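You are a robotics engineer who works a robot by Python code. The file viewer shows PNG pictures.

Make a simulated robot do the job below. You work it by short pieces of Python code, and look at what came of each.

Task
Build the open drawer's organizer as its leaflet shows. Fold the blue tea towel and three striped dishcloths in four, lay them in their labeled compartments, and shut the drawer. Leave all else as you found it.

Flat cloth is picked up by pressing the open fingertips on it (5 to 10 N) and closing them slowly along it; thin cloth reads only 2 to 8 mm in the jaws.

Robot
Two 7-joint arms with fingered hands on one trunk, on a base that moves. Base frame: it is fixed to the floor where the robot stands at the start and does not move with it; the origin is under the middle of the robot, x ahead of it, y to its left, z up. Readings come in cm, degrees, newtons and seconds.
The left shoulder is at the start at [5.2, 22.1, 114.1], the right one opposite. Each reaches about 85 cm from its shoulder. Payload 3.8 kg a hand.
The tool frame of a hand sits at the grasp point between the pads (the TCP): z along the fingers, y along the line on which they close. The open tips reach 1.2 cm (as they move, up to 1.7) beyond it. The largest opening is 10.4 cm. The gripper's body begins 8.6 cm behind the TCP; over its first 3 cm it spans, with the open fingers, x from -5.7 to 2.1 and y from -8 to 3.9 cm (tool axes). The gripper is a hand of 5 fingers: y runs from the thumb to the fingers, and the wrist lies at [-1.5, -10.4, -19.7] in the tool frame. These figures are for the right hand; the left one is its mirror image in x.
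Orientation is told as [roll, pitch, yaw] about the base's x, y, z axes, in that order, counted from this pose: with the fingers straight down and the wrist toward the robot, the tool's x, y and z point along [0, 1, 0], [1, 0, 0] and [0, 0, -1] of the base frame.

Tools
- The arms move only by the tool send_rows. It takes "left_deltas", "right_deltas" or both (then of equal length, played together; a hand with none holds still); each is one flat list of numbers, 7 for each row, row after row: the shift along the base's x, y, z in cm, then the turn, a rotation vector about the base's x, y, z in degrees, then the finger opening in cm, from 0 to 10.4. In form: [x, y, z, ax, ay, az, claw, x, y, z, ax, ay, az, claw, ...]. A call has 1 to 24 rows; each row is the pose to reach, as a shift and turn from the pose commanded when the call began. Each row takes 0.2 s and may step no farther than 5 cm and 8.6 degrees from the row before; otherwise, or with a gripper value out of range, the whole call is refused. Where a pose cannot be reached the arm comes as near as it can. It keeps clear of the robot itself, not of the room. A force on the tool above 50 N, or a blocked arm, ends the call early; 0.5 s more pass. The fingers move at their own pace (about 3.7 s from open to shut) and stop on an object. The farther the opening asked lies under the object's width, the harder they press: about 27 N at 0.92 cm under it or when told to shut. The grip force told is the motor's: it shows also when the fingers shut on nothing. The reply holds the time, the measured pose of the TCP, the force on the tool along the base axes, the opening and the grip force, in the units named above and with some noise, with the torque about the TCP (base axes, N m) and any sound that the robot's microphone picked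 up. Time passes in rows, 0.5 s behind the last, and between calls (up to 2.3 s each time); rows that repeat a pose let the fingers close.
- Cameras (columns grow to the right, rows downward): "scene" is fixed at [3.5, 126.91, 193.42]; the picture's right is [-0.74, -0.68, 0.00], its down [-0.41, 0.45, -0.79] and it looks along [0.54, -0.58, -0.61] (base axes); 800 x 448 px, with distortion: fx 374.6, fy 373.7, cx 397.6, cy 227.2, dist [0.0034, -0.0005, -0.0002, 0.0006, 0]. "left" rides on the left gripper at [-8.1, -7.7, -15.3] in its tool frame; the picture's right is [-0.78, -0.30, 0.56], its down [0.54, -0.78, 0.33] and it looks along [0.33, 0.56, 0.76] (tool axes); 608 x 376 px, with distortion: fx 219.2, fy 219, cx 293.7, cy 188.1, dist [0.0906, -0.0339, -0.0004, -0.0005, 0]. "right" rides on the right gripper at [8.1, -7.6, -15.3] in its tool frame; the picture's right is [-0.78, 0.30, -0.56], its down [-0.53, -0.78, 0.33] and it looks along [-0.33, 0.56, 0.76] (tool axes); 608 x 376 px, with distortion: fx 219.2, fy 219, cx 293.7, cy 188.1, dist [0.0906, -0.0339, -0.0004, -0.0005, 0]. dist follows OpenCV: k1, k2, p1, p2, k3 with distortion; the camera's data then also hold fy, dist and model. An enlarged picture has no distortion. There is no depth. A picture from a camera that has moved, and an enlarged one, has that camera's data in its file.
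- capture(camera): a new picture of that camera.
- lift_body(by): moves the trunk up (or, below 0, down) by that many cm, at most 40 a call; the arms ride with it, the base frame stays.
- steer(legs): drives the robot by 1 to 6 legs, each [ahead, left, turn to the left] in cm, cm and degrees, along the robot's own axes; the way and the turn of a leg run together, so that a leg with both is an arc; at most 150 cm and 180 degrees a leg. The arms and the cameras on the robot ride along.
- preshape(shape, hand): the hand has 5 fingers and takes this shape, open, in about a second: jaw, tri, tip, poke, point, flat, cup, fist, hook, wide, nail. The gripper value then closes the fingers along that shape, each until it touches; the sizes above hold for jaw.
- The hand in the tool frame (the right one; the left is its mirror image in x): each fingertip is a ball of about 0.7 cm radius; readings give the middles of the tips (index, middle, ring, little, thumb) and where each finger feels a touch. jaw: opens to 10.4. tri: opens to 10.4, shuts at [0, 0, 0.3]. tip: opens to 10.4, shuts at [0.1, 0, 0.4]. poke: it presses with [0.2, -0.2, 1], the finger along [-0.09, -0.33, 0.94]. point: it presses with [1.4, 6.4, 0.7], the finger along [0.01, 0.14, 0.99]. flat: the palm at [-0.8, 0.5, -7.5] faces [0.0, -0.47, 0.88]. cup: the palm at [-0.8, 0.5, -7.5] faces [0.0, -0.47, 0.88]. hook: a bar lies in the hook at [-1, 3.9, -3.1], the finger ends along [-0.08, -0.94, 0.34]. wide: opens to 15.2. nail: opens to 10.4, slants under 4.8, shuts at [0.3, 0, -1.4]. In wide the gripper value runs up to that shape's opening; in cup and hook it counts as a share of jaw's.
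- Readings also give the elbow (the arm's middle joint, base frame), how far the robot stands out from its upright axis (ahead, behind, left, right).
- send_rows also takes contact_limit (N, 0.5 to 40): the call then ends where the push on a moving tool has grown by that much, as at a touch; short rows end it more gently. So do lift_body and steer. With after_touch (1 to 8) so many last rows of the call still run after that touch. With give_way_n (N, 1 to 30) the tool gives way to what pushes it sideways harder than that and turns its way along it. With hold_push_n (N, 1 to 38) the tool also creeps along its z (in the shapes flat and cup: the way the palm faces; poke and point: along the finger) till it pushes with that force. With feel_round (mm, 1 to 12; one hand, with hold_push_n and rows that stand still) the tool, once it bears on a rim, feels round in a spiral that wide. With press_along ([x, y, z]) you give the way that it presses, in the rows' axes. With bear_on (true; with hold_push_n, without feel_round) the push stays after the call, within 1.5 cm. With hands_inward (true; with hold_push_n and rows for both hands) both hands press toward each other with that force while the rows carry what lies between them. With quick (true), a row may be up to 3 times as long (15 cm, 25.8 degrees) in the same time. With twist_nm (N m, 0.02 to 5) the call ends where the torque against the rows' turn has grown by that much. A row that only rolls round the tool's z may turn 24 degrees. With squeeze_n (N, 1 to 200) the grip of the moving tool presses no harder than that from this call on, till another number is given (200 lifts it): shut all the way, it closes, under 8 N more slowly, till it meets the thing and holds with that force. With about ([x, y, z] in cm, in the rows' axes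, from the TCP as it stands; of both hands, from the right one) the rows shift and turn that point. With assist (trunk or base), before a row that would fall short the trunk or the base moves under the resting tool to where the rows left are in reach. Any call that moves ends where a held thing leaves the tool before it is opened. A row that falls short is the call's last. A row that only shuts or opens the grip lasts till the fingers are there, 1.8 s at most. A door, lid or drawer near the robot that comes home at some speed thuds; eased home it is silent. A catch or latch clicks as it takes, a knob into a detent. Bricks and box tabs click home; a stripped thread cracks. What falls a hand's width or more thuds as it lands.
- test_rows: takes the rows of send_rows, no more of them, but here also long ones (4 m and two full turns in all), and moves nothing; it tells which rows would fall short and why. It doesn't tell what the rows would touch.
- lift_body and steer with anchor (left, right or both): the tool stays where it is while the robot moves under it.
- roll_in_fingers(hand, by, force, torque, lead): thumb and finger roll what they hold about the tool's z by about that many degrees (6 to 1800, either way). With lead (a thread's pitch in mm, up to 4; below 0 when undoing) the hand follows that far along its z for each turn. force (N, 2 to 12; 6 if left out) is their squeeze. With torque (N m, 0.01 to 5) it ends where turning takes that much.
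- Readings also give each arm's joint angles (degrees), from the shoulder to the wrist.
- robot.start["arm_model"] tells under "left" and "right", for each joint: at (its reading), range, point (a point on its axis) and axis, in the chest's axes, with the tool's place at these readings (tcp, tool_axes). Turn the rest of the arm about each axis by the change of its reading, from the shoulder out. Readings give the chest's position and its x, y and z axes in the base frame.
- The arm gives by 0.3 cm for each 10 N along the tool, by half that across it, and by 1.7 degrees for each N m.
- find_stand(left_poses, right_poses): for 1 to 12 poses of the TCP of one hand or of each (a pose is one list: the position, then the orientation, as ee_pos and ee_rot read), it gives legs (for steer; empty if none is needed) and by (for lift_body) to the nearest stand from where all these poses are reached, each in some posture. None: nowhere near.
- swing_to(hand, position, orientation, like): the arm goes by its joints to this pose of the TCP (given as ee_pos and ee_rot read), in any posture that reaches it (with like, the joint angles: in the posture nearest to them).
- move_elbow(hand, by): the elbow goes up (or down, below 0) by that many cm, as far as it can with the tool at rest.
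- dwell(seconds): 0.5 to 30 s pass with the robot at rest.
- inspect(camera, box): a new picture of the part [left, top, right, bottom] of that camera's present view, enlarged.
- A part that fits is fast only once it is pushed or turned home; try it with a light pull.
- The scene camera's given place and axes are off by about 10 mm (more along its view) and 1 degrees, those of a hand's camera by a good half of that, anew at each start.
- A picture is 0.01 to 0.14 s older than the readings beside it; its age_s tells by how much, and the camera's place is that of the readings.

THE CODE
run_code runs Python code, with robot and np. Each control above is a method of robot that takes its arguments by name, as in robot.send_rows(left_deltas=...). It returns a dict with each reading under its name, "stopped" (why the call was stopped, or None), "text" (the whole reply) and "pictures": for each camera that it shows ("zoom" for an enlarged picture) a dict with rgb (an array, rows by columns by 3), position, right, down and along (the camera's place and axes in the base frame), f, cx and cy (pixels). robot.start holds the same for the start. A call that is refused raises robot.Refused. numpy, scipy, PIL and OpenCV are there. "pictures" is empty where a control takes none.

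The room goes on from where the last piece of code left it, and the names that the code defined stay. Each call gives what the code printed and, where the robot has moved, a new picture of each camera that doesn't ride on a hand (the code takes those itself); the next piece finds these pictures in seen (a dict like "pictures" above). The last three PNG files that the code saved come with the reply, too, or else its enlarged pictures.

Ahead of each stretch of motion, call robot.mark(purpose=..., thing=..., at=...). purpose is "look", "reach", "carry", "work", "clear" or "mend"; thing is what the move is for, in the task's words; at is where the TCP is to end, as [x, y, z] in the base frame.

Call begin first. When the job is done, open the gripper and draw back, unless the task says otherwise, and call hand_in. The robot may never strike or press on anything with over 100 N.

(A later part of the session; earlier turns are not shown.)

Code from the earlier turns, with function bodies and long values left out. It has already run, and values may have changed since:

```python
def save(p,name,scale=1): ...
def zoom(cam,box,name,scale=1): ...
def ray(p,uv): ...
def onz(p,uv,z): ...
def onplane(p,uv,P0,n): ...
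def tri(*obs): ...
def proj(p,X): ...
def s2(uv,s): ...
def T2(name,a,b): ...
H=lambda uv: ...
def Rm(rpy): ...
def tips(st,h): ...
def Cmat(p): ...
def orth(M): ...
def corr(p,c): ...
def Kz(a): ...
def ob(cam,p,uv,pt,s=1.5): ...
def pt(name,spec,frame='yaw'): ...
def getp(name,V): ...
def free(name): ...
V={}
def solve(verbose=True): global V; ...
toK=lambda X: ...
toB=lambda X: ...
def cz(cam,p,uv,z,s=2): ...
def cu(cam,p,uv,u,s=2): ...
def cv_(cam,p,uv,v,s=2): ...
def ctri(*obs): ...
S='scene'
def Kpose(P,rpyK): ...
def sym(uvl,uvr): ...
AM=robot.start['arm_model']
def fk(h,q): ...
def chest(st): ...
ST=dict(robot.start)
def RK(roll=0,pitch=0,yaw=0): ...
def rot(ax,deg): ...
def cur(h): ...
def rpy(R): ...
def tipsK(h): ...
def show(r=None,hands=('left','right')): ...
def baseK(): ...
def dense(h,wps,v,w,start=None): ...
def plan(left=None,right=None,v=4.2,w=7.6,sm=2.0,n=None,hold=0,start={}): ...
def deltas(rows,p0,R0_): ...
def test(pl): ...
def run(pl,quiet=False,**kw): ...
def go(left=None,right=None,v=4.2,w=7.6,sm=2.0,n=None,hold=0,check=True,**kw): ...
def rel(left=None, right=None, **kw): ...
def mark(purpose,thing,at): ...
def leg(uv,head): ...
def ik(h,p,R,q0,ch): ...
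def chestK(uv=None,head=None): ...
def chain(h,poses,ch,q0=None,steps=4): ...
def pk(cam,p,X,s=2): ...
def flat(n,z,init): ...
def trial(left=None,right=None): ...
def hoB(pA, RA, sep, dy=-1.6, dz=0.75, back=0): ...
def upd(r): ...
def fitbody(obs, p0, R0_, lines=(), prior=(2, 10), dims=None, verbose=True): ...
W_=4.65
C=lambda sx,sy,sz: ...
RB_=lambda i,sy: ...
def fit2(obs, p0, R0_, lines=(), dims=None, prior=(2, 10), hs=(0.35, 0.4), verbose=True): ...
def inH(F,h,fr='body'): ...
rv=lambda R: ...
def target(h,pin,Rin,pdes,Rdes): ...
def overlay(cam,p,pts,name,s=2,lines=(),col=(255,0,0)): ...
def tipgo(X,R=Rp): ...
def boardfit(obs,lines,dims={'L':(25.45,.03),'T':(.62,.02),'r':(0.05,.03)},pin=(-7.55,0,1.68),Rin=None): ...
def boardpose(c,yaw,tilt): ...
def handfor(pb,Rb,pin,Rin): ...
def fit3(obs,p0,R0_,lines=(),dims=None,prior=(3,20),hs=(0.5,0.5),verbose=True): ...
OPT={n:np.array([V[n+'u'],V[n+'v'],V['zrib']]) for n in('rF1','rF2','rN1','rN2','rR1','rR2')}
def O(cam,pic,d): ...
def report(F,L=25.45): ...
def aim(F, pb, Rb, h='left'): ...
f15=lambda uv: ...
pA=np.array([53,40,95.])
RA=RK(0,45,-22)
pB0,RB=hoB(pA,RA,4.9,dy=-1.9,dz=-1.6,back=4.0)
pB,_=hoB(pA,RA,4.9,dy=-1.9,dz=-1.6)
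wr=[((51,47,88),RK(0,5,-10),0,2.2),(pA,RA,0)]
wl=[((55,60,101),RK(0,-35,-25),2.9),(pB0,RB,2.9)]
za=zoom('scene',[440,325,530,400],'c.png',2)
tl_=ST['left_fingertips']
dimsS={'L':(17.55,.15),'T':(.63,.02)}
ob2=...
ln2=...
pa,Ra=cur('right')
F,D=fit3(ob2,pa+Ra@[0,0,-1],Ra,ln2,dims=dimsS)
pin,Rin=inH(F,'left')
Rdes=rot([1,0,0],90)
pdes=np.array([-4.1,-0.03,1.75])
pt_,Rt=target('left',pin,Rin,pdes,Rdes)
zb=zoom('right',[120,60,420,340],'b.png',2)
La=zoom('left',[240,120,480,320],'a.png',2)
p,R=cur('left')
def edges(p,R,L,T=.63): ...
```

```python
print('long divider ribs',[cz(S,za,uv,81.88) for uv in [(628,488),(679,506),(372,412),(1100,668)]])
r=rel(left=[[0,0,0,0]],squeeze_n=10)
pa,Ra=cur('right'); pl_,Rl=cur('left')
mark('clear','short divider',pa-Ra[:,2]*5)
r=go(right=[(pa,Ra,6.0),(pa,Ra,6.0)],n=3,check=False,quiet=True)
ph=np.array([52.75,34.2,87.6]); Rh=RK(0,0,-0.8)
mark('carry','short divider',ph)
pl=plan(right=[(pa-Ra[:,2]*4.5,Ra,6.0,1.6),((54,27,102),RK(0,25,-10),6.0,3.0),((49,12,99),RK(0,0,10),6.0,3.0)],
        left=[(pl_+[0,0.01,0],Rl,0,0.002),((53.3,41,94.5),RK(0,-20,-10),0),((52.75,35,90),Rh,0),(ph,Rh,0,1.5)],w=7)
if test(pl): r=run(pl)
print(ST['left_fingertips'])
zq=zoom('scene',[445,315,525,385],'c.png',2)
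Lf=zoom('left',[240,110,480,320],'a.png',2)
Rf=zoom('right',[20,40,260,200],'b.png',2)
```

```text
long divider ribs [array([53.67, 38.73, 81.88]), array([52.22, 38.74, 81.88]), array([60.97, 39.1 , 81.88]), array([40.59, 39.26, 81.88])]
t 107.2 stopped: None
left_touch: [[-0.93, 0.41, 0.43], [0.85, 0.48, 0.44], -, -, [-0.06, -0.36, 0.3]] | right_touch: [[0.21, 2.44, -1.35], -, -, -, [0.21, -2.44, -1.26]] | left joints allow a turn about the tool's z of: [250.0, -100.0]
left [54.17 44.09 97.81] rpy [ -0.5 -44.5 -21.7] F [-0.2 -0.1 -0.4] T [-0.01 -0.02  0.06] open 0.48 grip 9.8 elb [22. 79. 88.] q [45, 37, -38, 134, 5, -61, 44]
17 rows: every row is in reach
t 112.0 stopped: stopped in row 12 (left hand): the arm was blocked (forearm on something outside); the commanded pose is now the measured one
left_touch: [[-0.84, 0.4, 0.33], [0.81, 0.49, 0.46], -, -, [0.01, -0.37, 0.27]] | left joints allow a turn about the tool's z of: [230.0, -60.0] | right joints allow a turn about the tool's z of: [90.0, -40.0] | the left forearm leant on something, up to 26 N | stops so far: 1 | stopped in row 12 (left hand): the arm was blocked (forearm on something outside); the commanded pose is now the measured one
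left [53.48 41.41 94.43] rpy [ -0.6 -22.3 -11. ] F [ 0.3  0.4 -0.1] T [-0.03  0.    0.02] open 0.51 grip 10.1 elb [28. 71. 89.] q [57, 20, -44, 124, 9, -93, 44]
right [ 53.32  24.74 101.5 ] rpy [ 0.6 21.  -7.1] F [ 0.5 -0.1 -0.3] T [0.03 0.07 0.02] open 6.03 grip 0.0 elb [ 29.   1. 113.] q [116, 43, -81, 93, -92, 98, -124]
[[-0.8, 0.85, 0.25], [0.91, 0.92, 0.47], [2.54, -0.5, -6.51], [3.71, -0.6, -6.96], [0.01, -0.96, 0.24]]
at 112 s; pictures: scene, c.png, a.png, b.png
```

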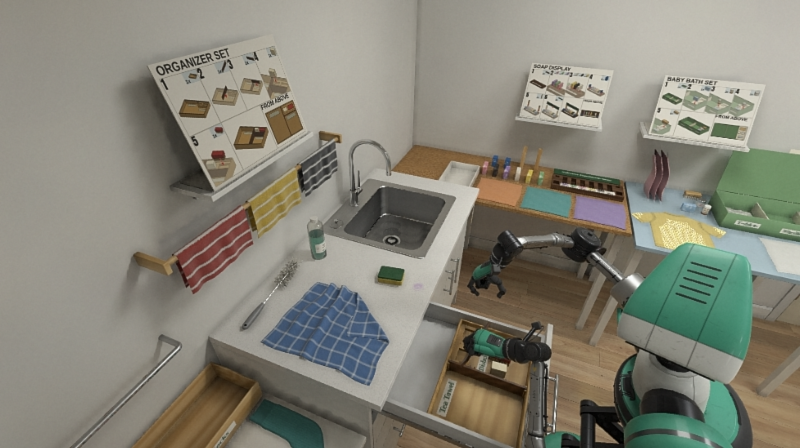

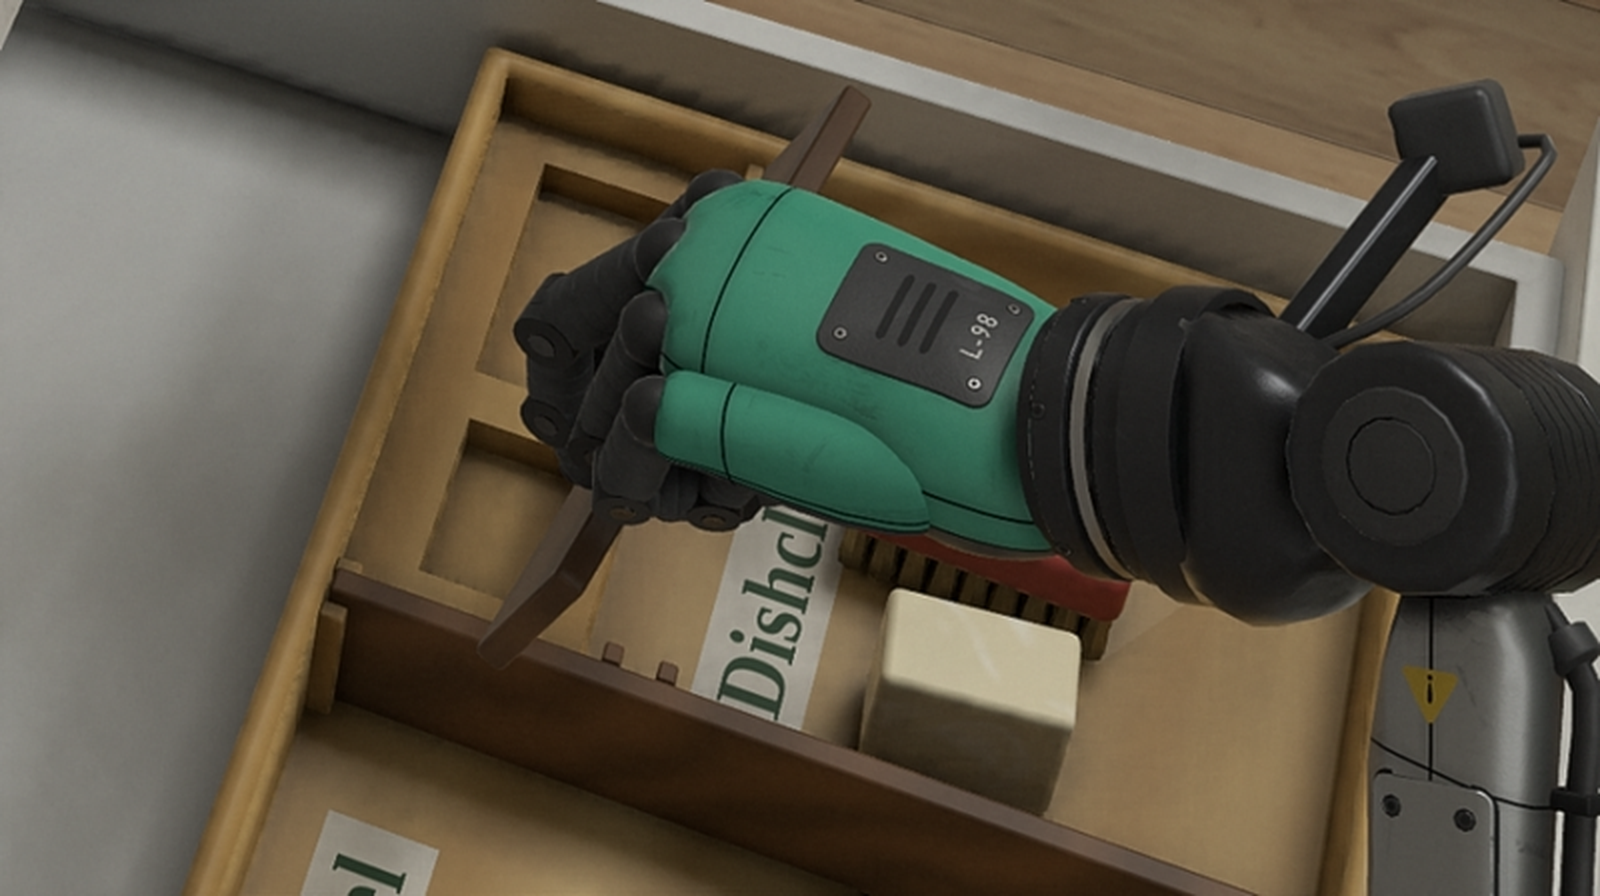

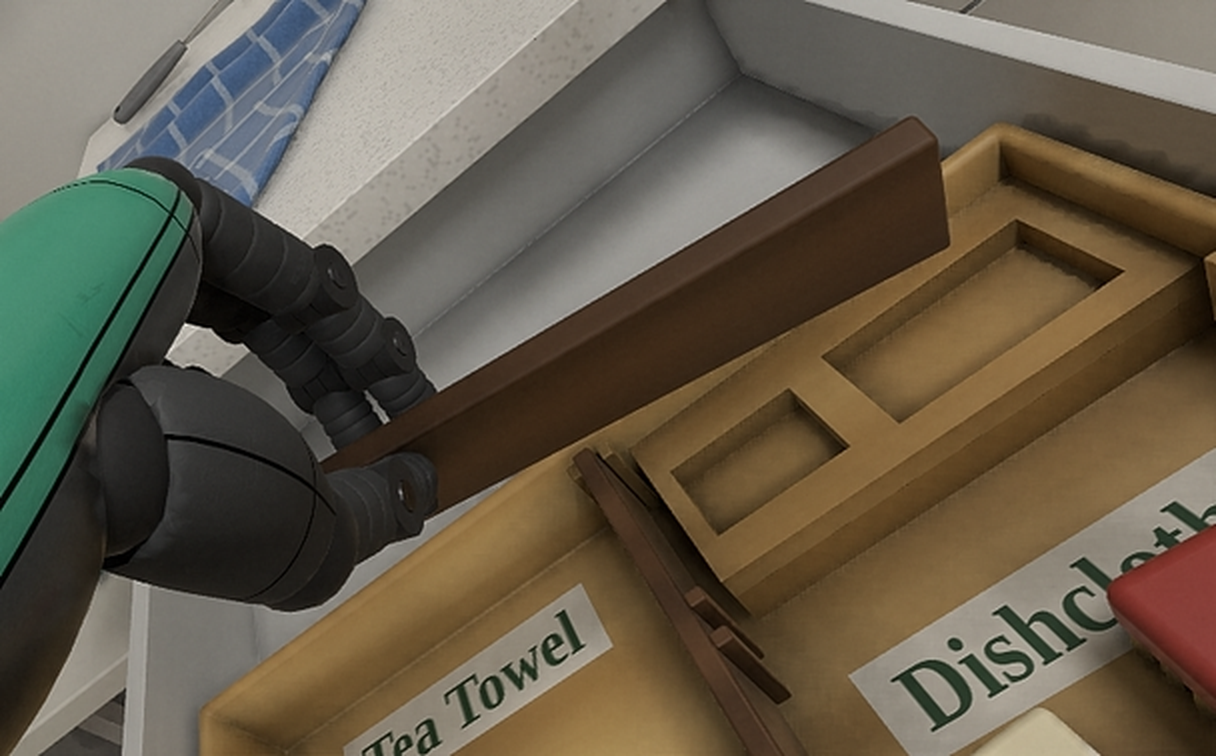

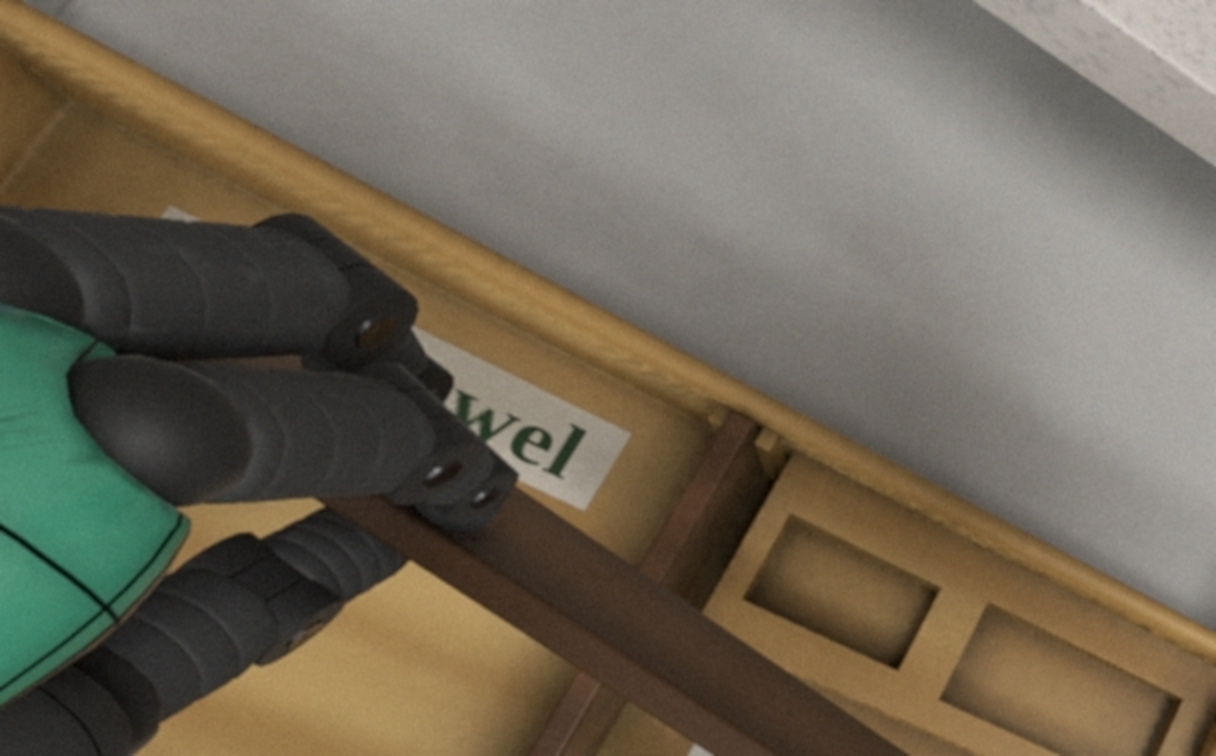

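```python
mark('mend','short divider',cur('left')[0])
r=upd(robot.move_elbow(hand='left',by=15)); show(r,('left',))
DR={'shift':0.3}
def boxes():
    s=DR['shift']
    return {'front':((29.9+s,14.7,73),(31.9+s,65.5,87.8)),'handle':((25.3+s,28,78),(30+s,51,81.5)),'dwallL':((31+s,60.3,74),(78,62.3,84.6)),'dwallR':((31+s,18.2,74),(78,20,84.6)),
      'org':((31+s,20,74),(61.5+s,60,82.2)),'counter':((73.3,-62,87.5),(135,67.4,91.1)),'cab':((77,-62,0),(135,66,88)),'wall':((134.8,-200,0),(150,200,250)),
      'shelf':((120.5,-2,141.5),(135,61,200)),'bottle':((120,15,91),(127,22,113)),'tap':((107,-25,91),(131,-20,124))}
def dbox(X,b): 
    X=np.atleast_2d(X); return np.linalg.norm(np.maximum(0,np.maximum(np.array(b[0])-X,X-np.array(b[1]))),axis=1).min()
def armpts(h,q,ch):
    p,R,pts=fk(h,q); W=lambda x:ch[0]+x@ch[1].T
    sh,el,wr=W(pts[1]),W(pts[3]),W(pts[5]); p=W(p); R=ch[1]@R; sx=1 if h=='right' else -1
    return {'upper':(np.linspace(sh,el,6),4),'elbow':(el,5.5),'fore':(np.linspace(el,wr,10),4),'wrist':(wr,5),'cam':(p+R@[8.1*sx,-7.6,-16],2.5),'palm':(np.array([p+R@[-1.5*sx,-5,-12],p+R@[-1.5*sx,0,-8]]),4)}
def precheck(pl,ch=None,q0={},step=2,verbose=True):
    ch=ch or chestK(); worst=99; out={}
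    for h,rows in pl.items():
        q=np.array(q0.get(h,ST[h+'_joint angles']),float); m=(99,); em=0; jm=(999,)
        rg=np.array(AM[h]['range'])
        for i in sorted(set(list(range(0,len(rows),step))+[len(rows)-1])):
            q,e,el=ik(h,rows[i][0],rows[i][1],q,ch); em=max(em,e)
            mg=np.minimum(q-rg[:,0],rg[:,1]-q); jm=min(jm,(round(float(mg.min())),int(mg.argmin())+1,i))
            for n,(X,rad) in armpts(h,q,ch).items():
                for bn,b in boxes().items(): m=min(m,(round(float(dbox(X,b)-rad),1),n,bn,i))
        if verbose: print(' pre',h,'clear',m,'joint margin',jm,'err',round(em,2),'end elbow',el.round(0),q.round(0))
        worst=min(worst,m[0]); out[h]=q
    return worst,out
ph=np.array([53.0,34.2,87.6]); Rh=RK(0,0,-0.8)
pl=plan(right=[((49,12,99),RK(0,0,10),6.0,3.0)],left=[((53,35,90),Rh,0),(ph,Rh,0,1.5)],w=7)
precheck(pl); test(pl)
precheck(plan(left=[(ph,Rh,0),(ph-[0,0,6.5],Rh,0)]))
```

```text
t 113.5 stopped: None
left_touch: [[-0.8, 0.36, 0.3], [0.9, 0.45, 0.36], -, -, [0.03, -0.37, 0.29]] | the left forearm leant on something, up to 7 N | stops so far: 1
left [53.51 41.28 94.49] rpy [ -0.6 -22.5 -11.1] F [ 0.1 -0.3  0.1] T [0.04 0.04 0.05] open 0.54 grip 9.8 elb [ 32.  78. 104.] q [94, 38, -79, 124, 30, -81, 75]
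 pre left clear (9.4, 'palm', 'org', 7) joint margin (21, 4, 0) err 0.0 end elbow [ 36.  68. 103.] [ 92.  16. -79.  99.  44. -92.  78.]
 pre right clear (19.4, 'palm', 'dwallR', 4) joint margin (18, 6, 0) err 0.0 end elbow [ 13. -10. 109.] [ 111.   80.  -79.  120.  -97.   74. -149.]
8 rows: every row is in reach
 pre left clear (2.9, 'palm', 'org', 6) joint margin (21, 4, 0) err 0.0 end elbow [ 35.  68. 100.] [ 87.  16. -84.  98.  38. -87.  81.]
at 114 s; pictures: scene
```

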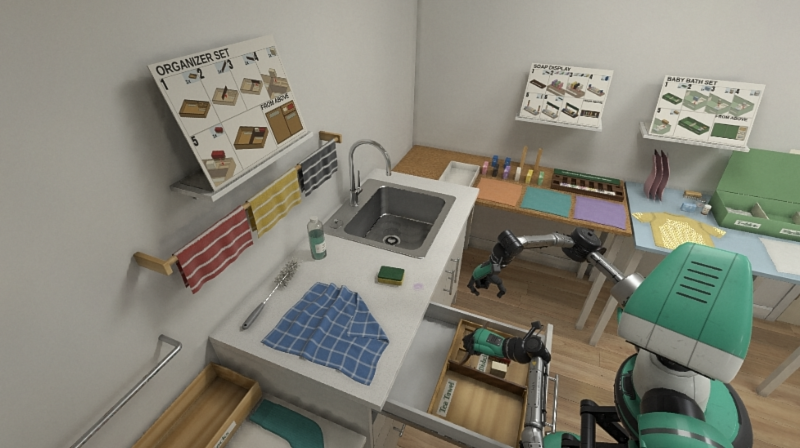

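```python
def go(left=None,right=None,v=4.2,w=7.6,sm=2.0,n=None,hold=0,check=True,minclear=1.5,**kw):
    pl=plan(left,right,v,w,sm,n,hold)
    if check:
        c,_=precheck(pl)
        if c<minclear: raise Exception('too close')
        if not test(pl): raise Exception('not in reach')
    return run(pl,**kw)
mark('carry','short divider',ph)
r=run(pl)
zq=zoom('scene',[445,315,525,385],'c.png',2)
Lf=zoom('left',[240,110,480,320],'a.png',2)
Rf=zoom('right',[0,20,240,200],'b.png',2)
```

```text
t 115.6 stopped: None
left_touch: [[-0.84, 0.38, 0.23], [0.74, 0.39, 0.23], -, -, [0.05, -0.33, 0.33]] | left joints allow a turn about the tool's z of: [160.0, -100.0] | right joints allow a turn about the tool's z of: [320.0, -10.0] | stops so far: 1
left [52.95 34.14 87.61] rpy [ 0.1  0.2 -0.7] F [0.2 0.  0. ] T [0.01 0.03 0.01] open 0.54 grip 10.6 elb [ 36.  68. 103.] q [92, 16, -79, 99, 45, -93, 78]
right [48.99 11.97 99.02] rpy [-0.1 -0.2  9.8] F [ 0.2 -0.1  0. ] T [0.   0.03 0.01] open 6.03 grip 0.2 elb [ 13. -10. 109.] q [109, 80, -76, 121, -98, 74, -149]
at 116 s; pictures: scene, c.png, a.png, b.png
```

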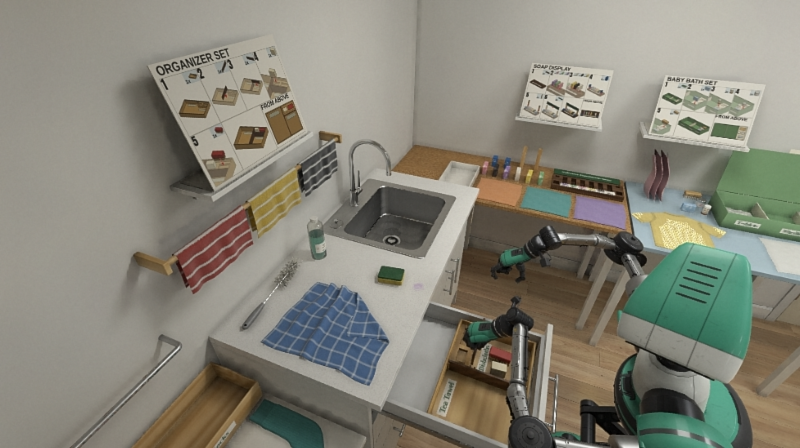

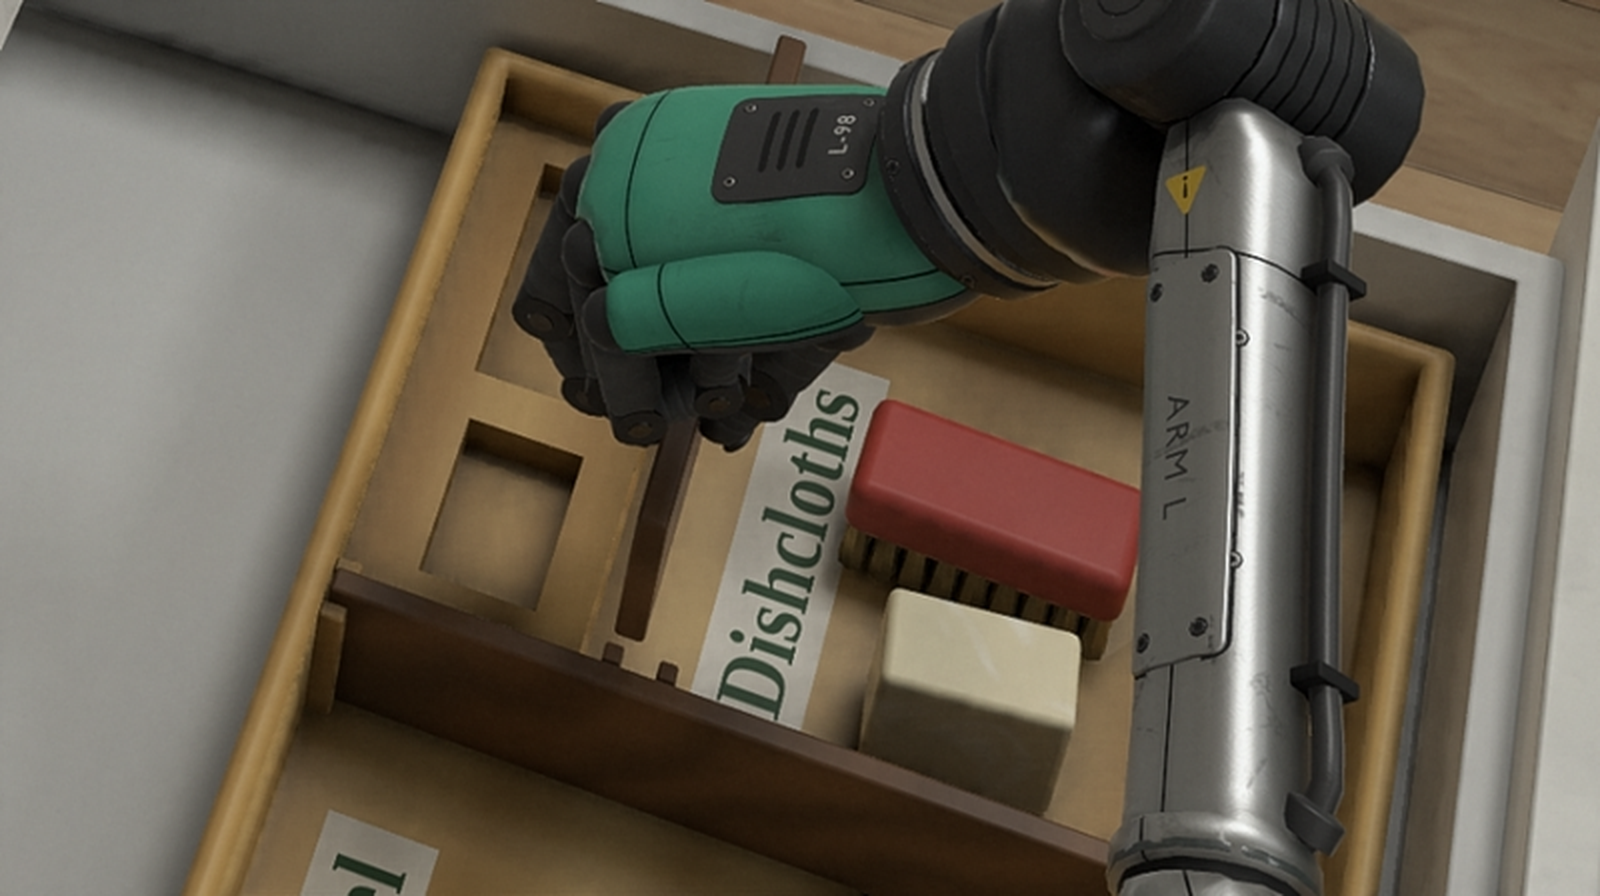

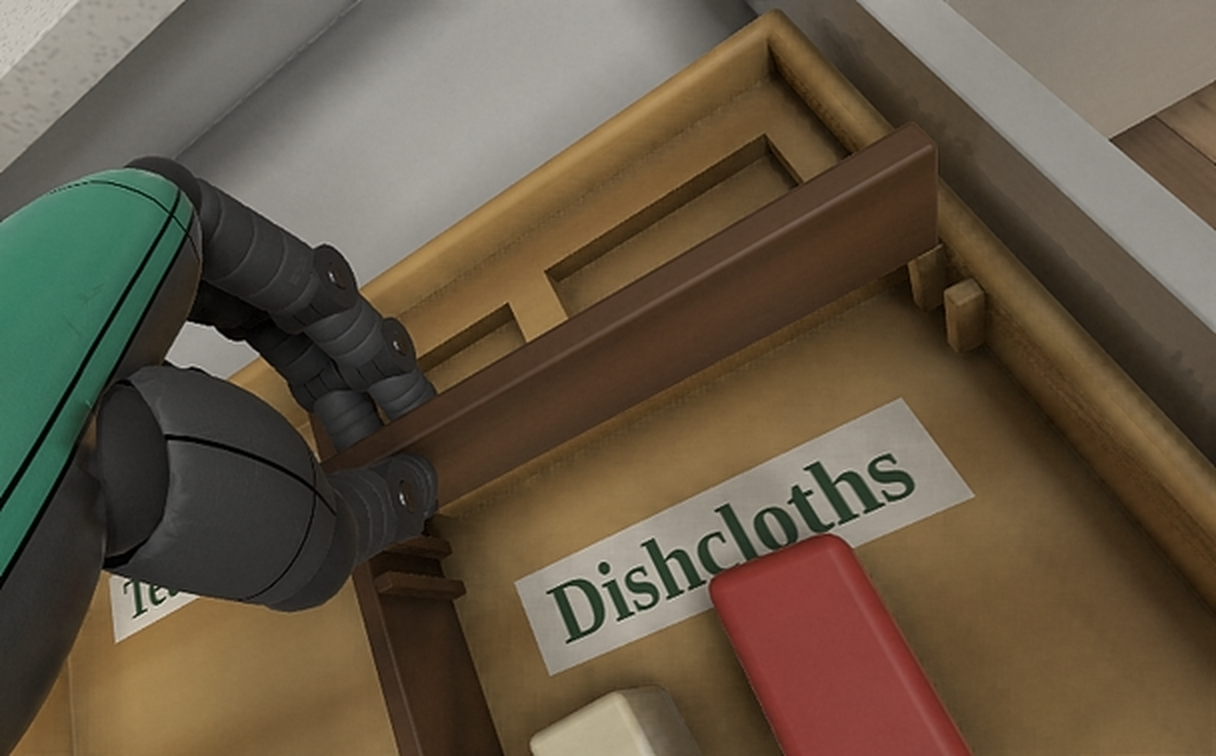

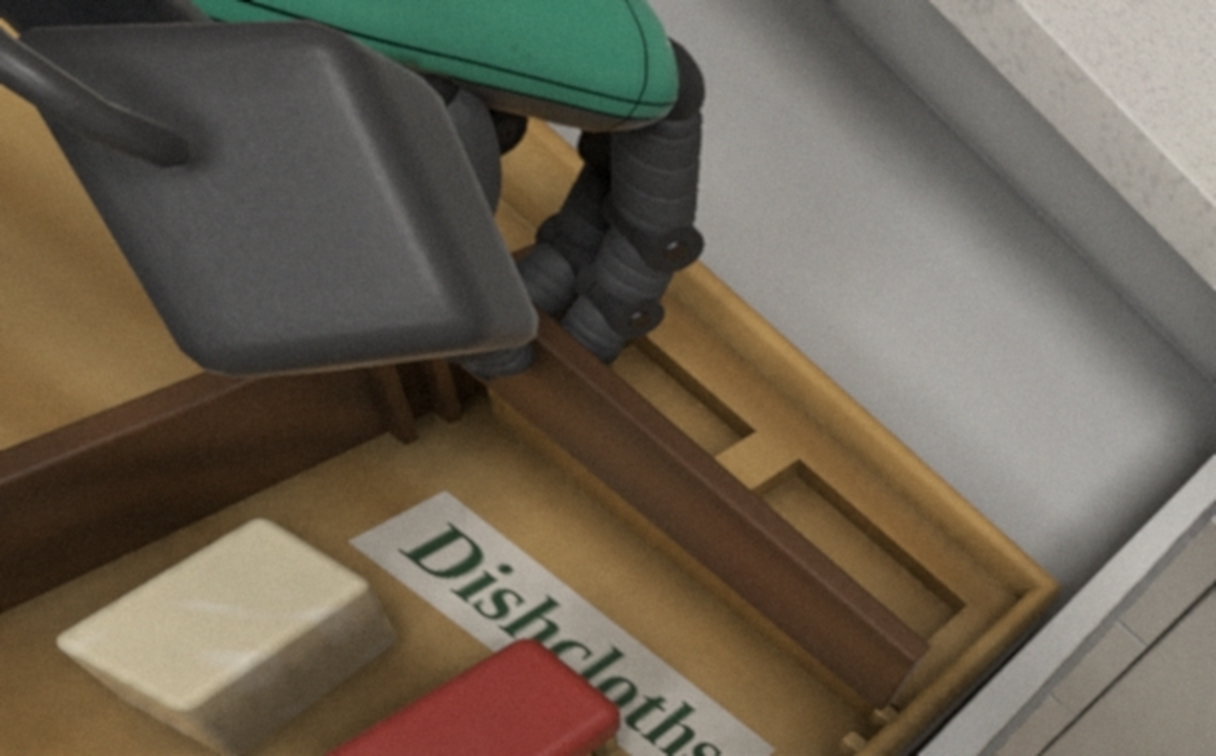

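```python
OPT['lFL']=np.array([V['lu1'],V['lv0']+13,V['oz0']]);OPT['lNL']=np.array([V['lu0'],V['lv0']+13,V['oz0']])
ob2=O(S,zq,{'tFR':(328,810),'rF1':(333,613),'qFR':(469,419),'qNR':(583,457),'qNL':(537,610),'qFL':(421,570),'pFR':(544,164),'pFL':(474,372),'lNR':(889,381)})
ob2+=O('left',Lf,{'rR2':(964,291),'pFR':(765,134),'pFL':(545,270),'qFR':(508,303),'lFR':(902,397),'lNR':(975,495),'lFL':(514,582),'lNL':(551,676)})
ob2+=O('right',Rf,{'rR1':(884,716),'rR2':(852,741),'qFR':(755,430),'pFL':(799,459),'pFR':(967,604),'lFL':(445,491),'lNL':(349,541)})
ob2+=[('left',Lf,(914,120),'body',C(-1,-1,-1)),('left',Lf,(938,143),'body',C(-1,-1,1)),('left',Lf,(938,245),'body',C(-1,1,1)),
 (S,zq,(779,35),'body',C(-1,-1,-1)),(S,zq,(807,42),'body',C(-1,-1,1)),(S,zq,(640,516),'body',C(1,-1,-1)),(S,zq,(669,525),'body',C(1,-1,1)),(S,zq,(615,636),'body',C(1,1,-1)),(S,zq,(644,642),'body',C(1,1,1)),
 ('right',Rf,(930,645),'body',C(-1,-1,-1)),('right',Rf,(915,665),'body',C(-1,-1,1)),('right',Rf,(885,703),'body',C(-1,1,1),.1)]
ob2+=[(S,zq,(614,650),'org',lambda D:(D['a']+.72,D['b'],81.88)),(S,zq,(669,668),'org',lambda D:(D['a']-.72,D['b'],81.88)),('left',Lf,(385,583),'org',lambda D:(D['a']-.72,D['b'],81.88))]
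ln2=[('left',Lf,(322,461),'body',C(1,-1,-1),C(-1,-1,-1)),('left',Lf,(440,503),'body',C(1,1,1),C(-1,1,1)),('right',Rf,(555,320),'body',C(1,-1,-1),C(-1,-1,-1)),('right',Rf,(500,398),'body',C(1,1,1),C(-1,1,1))]
p,R=cur('left')
F,D=fit3(ob2,p+R@pdes,R@Rdes,ln2,dims={'L':(17.42,.1),'T':(.63,.02),'a':(52.6,1),'b':(38.7,1)})
RS0=np.array([[0,1,0],[0,0,-1],[-1,0,0.]]).T
def reportS(F,L):
    p,R=inH(F,'org'); print('board in org: centre',p,'rot',rv(R@RS0.T))
    for nm,sx in(('right',-1),('left',1)): print(nm,'bottom',p+R@[sx*L/2,W_/2,0],'top',p+R@[sx*L/2,-W_/2,0])
    pi,Ri=inH(F,'left'); print('in hand',pi,rv(Ri@rot([1,0,0],-90)))
reportS(F,D['L'])
```

```text
res/sig [1.6, 0.5, 0.9, -1.3, 0.1, -0.1, -0.0, 0.4, -1.0, 0.7, -1.6, -0.1, 0.4, -0.0, 0.3, -0.5, 0.4, 0.0, 0.5, 0.2, -0.1, -0.7, 0.1, 0.8, 0.5, -0.5, -0.9, -0.4, 0.1, 0.2, -0.4, 0.5, -1.1, 0.4, 1.5, -2.9, 1.5, -0.3, 1.5, 1.8, -0.3, 0.4, -0.2, 0.2, -0.3, -0.9, -0.6, -0.0, 0.2, -0.3, 0.2, 0.1, -1.0, -0.2, 0.3, -0.3, -2.1, -0.3, 0.2, 0.3, -1.2, 0.2, 1.1, -1.7, -0.6, -0.2, -0.0, 1.6, -0.5, -1.9, -2.3, 2.7, 0.2, 0.5, -0.2, 1.2, 2.2, -1.0, 0.1, 1.4, 1.3, -0.8] {'L': 17.62, 'T': 0.68, 'a': 52.6, 'b': 38.65}
left off [ 0.36  0.13 -0.08  0.34 -0.26  0.51] right off [ 0.09  0.04  0.36  1.31  0.54 -0.3 ] org [ 0.39  0.16 -0.67]
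board in org: centre [53.06 30.32 85.39] rot [2.91 0.51 0.47]
right bottom [53.11 21.64 82.62] top [53.15 21.4  87.26]
left bottom [52.97 39.24 83.51] top [53.01 39.   88.16]
in hand [-3.87  0.05  2.11] [0.56 2.47 0.01]
at 116 s; pictures: none, as the robot has not moved
```

```python
def sp(c,tilt,yaw=0): return np.array(c,float),Kz(yaw)@rot([1,0,0],tilt)@RS0
Ls=17.57
def byleft(vl,zl,tilt,u=52.6):
    Rb=sp([0,0,0],tilt)[1]; return np.array([u,vl,zl])-Rb@[Ls/2,W_/2,0],Rb
w_=[aim(F,*byleft(*a))+(0,) for a in [(38.7,82.9,-1),(38.65,82.2,-4),(38.68,81.0,-4.6),(39.05,80.85,-4.6)]]
print([(x[0],rpy(x[1])) for x in w_])
mark('work','short divider',[52.5,34.2,81.7])
r=go(left=w_,v=0.6,w=2.5,sm=1,check=False,contact_limit=4)
zq=zoom('scene',[445,315,525,385],'c.png',2)
Lf=zoom('left',[240,110,480,320],'a.png',2)
Rf=zoom('right',[0,20,240,200],'b.png',2)
```

```text
[(array([52.5 , 33.92, 87.33]), array([-3.8 , -0.33, -1.16])), (array([52.5 , 34.11, 86.88]), array([-6.8 , -0.36, -1.14])), (array([52.5 , 34.18, 85.72]), array([-7.4 , -0.36, -1.14])), (array([52.51, 34.55, 85.57]), array([-7.4 , -0.36, -1.14]))]
t 117.3 stopped: None
left_touch: [[-0.79, 0.33, 0.36], [0.8, 0.37, 0.38], -, -, [-0.08, -0.39, 0.28]] | left joints allow a turn about the tool's z of: [180.0, -120.0] | stops so far: 1
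left [52.55 34.55 85.56] rpy [-7.4 -0.7 -1.2] F [ 0.2 -0.7  0. ] T [0.03 0.05 0.01] open 0.51 grip 10.2 elb [ 35.  71. 100.] q [87, 22, -78, 105, 41, -86, 82]
at 117 s; pictures: scene, c.png, a.png, b.png
```

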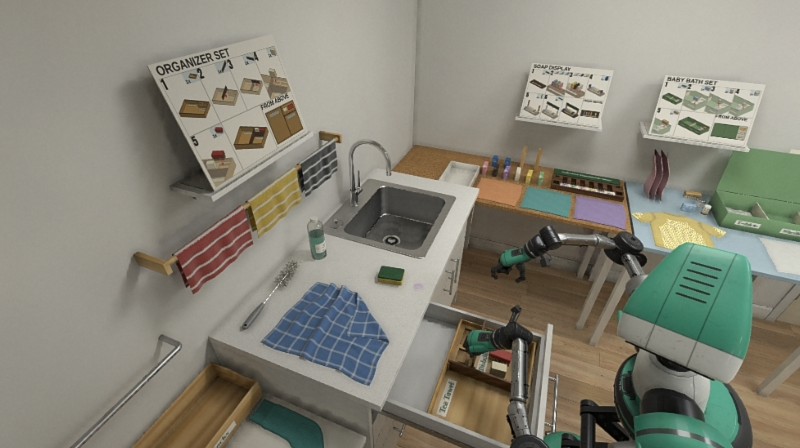

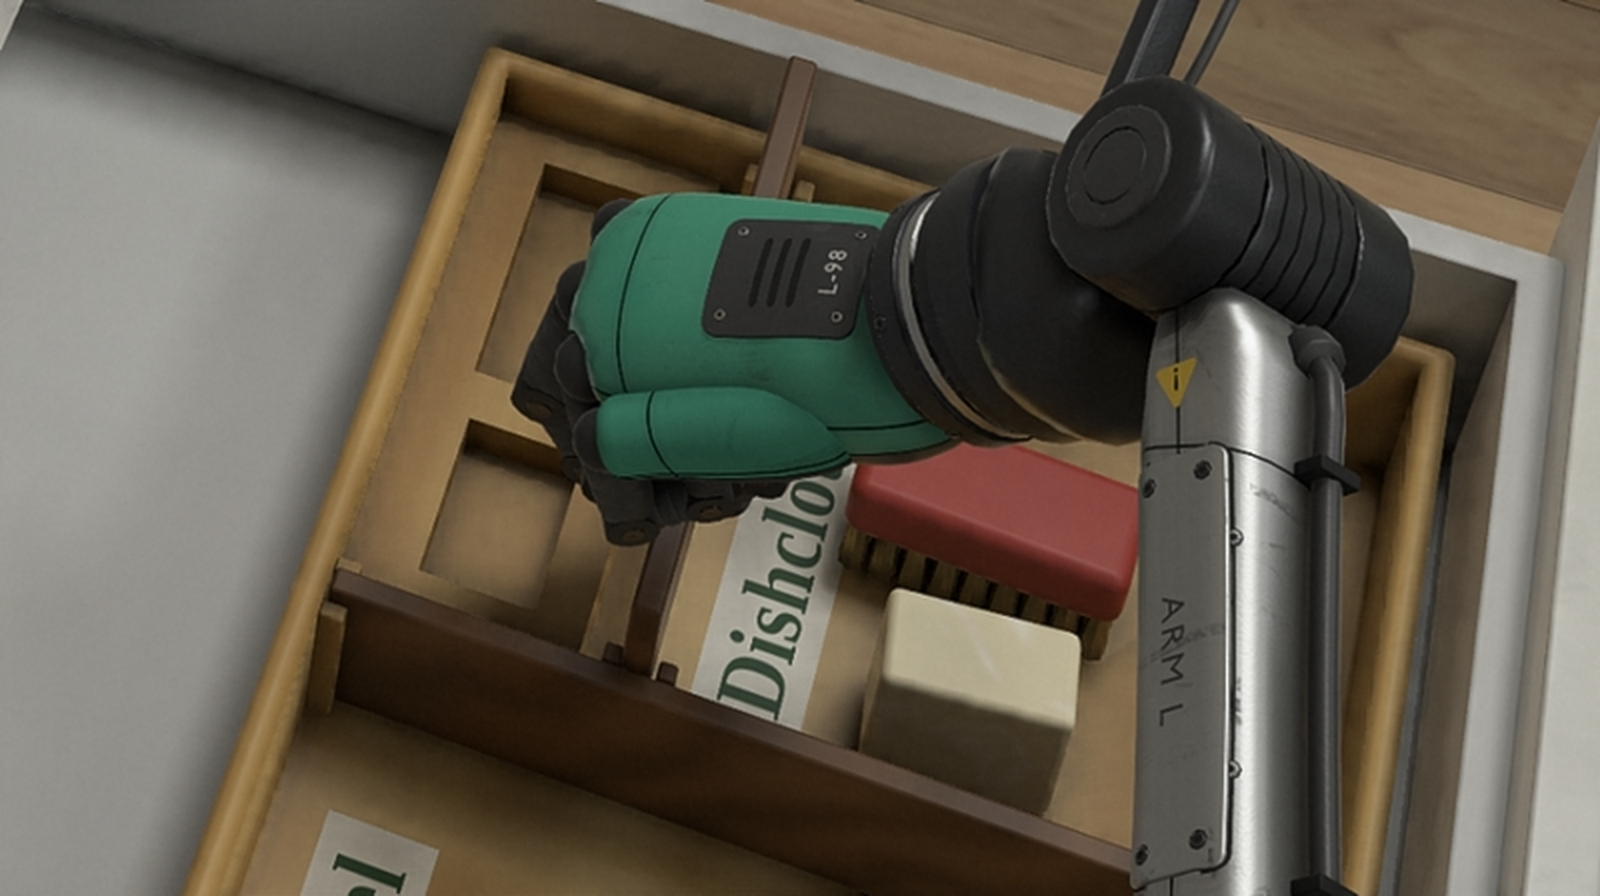

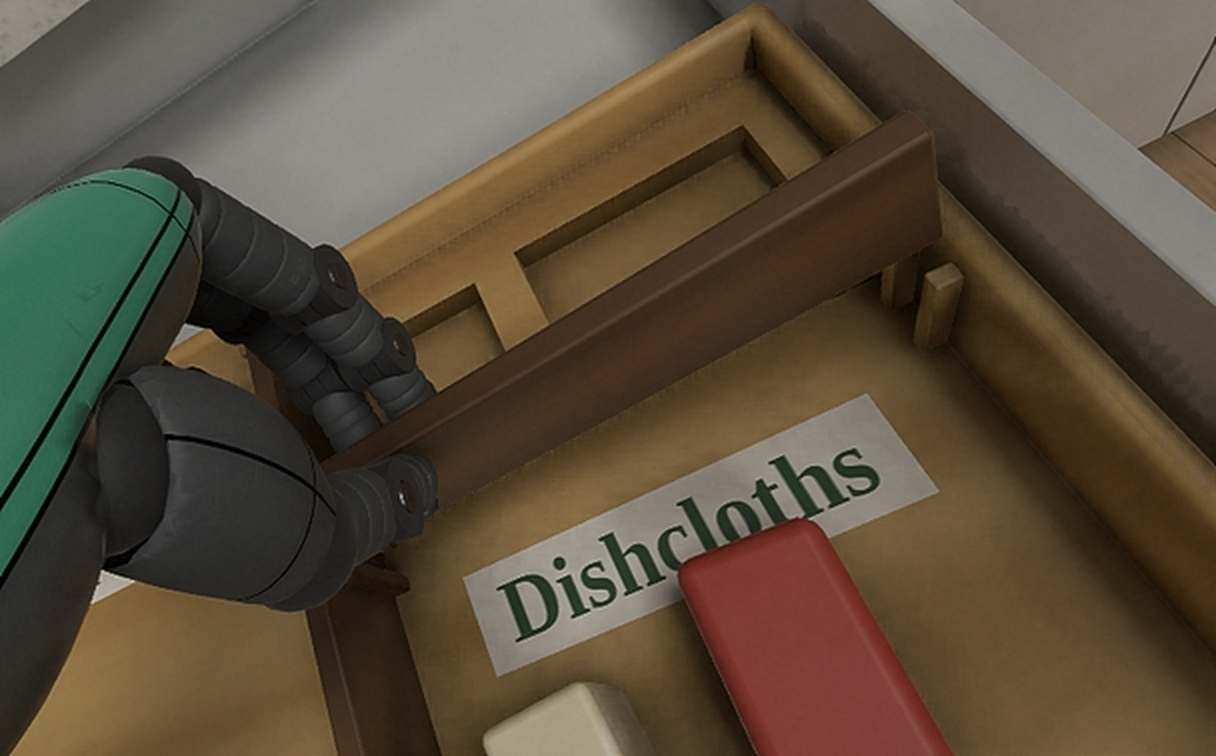

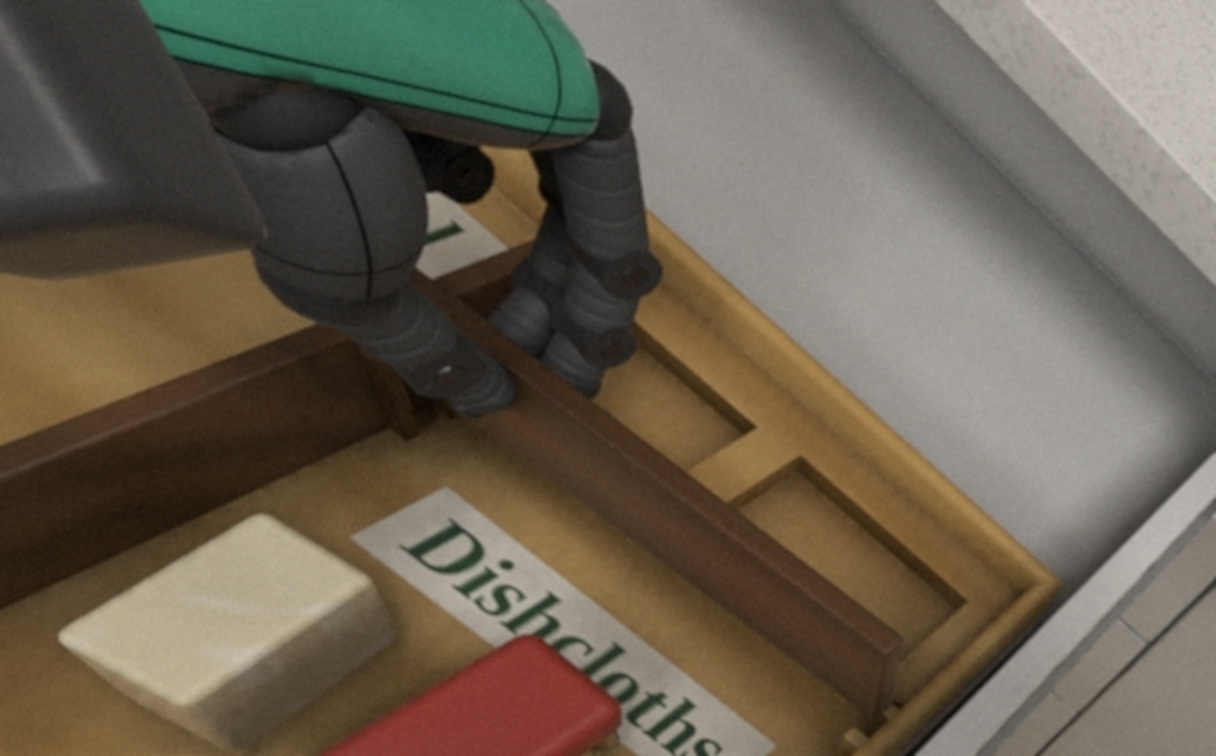

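```python
ob2=O(S,zq,{'tFR':(328,810),'rF1':(333,613),'qFR':(469,419),'qNL':(537,610),'qFL':(421,570),'pFR':(544,164),'pFL':(474,372),'rR2':(805,190)})
ob2+=O('left',Lf,{'rR2':(944,275),'pFR':(742,125),'pFL':(514,254),'qFR':(475,284),'lFR':(867,393),'lNR':(940,490),'lFL':(463,577),'lNL':(497,677)})
ob2+=O('right',Rf,{'rR2':(853,737),'qFR':(757,426),'pFL':(801,455),'pFR':(968,600),'lFL':(447,487),'lNL':(351,538)})
ob2+=[('left',Lf,(909,110),'body',C(-1,-1,-1)),('left',Lf,(933,133),'body',C(-1,-1,1)),('left',Lf,(944,237),'body',C(-1,1,1)),
 (S,zq,(790,55),'body',C(-1,-1,-1)),(S,zq,(817,62),'body',C(-1,-1,1)),(S,zq,(633,607),'body',C(1,-1,-1),.1),(S,zq,(661,616),'body',C(1,-1,1),.1),
 ('right',Rf,(906,635),'body',C(-1,-1,-1)),('right',Rf,(890,652),'body',C(-1,-1,1)),('right',Rf,(871,725),'body',C(-1,1,1),.1)]
ln2=[('left',Lf,(322,461),'body',C(1,-1,-1),C(-1,-1,-1)),('left',Lf,(440,505),'body',C(1,1,1),C(-1,1,1)),('right',Rf,(470,303),'body',C(1,-1,-1),C(-1,-1,-1)),('right',Rf,(480,425),'body',C(1,1,1),C(-1,1,1))]
p,R=cur('left'); pin,Rin=inH(F,'left')
F,D=fit3(ob2,p+R@pin,R@Rin,ln2,dims={'L':(17.55,.05),'T':(.64,.02)}); reportS(F,D['L'])
```

```text
res/sig [2.0, 0.7, 1.2, -1.0, 0.2, 0.0, -0.8, 0.8, -1.3, 0.1, 0.3, 0.0, 0.4, -0.3, -0.4, 0.5, 0.3, 0.4, 0.3, 0.1, 0.5, -0.6, 0.2, -0.5, -0.8, -0.8, -0.7, 0.0, -0.3, 0.8, 0.3, 0.2, 3.0, -0.8, 1.1, 2.1, -0.6, 0.6, 0.4, 0.2, -0.4, -0.5, -0.3, -0.7, 0.1, -0.3, -0.1, -0.3, -0.2, 0.3, 0.9, -0.0, -1.2, -0.0, -0.5, -0.8, -1.2, -0.9, -0.4, 1.5, -0.5, -0.5, 1.2, -2.4, -0.1, 1.8, 1.1, -0.3] {'L': 17.58, 'T': 0.66}
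left off [ 0.34  0.19 -0.04  0.41 -0.13  0.57] right off [-0.06  0.05  0.33  1.39  0.27 -0.41] org [ 0.37  0.15 -0.59]
board in org: centre [52.68 30.49 83.96] rot [-6.75  1.35 -0.4 ]
right bottom [52.57 21.49 82.68] top [52.68 22.03 87.3 ]
left bottom [52.67 38.94 80.61] top [52.78 39.49 85.23]
in hand [-3.93  0.09  2.06] [2.19 0.23 0.17]
at 117 s; pictures: none, as the robot has not moved
```

```python
Ls=17.58
w_=[aim(F,*byleft(39.06-(81.88-z_)*np.tan(np.radians(-t)),z_,t,52.62))+(0,) for z_,t in [(80.2,-5.3),(79.4,-3.6),(78.3,-2),(77.3,-0.6),(77.0,-0.5)]]
print([(x[0],rpy(x[1])) for x in w_])
r=go(left=w_,v=0.5,w=2,sm=1,check=False,contact_limit=3.5)
zq=zoom('scene',[445,315,525,385],'c.png',1.5)
Lf=zoom('left',[240,110,480,320],'a.png',2)
Rf=zoom('right',[0,20,240,200],'b.png',1.5)
```

```text
[(array([52.42, 34.39, 85.03]), array([-5.94, -2.02, -0.78])), (array([52.42, 34.25, 84.1 ]), array([-4.23, -2.02, -0.84])), (array([52.42, 34.15, 82.87]), array([-2.63, -2.01, -0.89])), (array([52.42, 34.12, 81.75]), array([-1.23, -2.  , -0.94])), (array([52.42, 34.11, 81.44]), array([-1.13, -2.  , -0.95]))]
t 120.1 stopped: stopped in row 10 (left hand): the force on the tool changed by as much as was asked; the commanded pose now lies on the row's line, as far along as the tool got
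left_touch: [[-0.82, 0.4, 0.26], [0.95, 0.4, 0.43], -, -, [0.08, -0.41, 0.32]] | left joints allow a turn about the tool's z of: [170.0, -110.0] | stops so far: 1 | stopped in row 10 (left hand): the force on the tool changed by as much as was asked; the commanded pose now lies on the row's line, as far along as the tool got
left [52.41 34.13 81.79] rpy [-1.4 -1.6 -0.9] F [0.2 0.2 2. ] T [ 0.02  0.02 -0.01] open 0.51 grip 10.3 elb [ 35.  69. 100.] q [87, 18, -84, 101, 37, -87, 82]
at 120 s; pictures: scene, c.png, a.png, b.png
```

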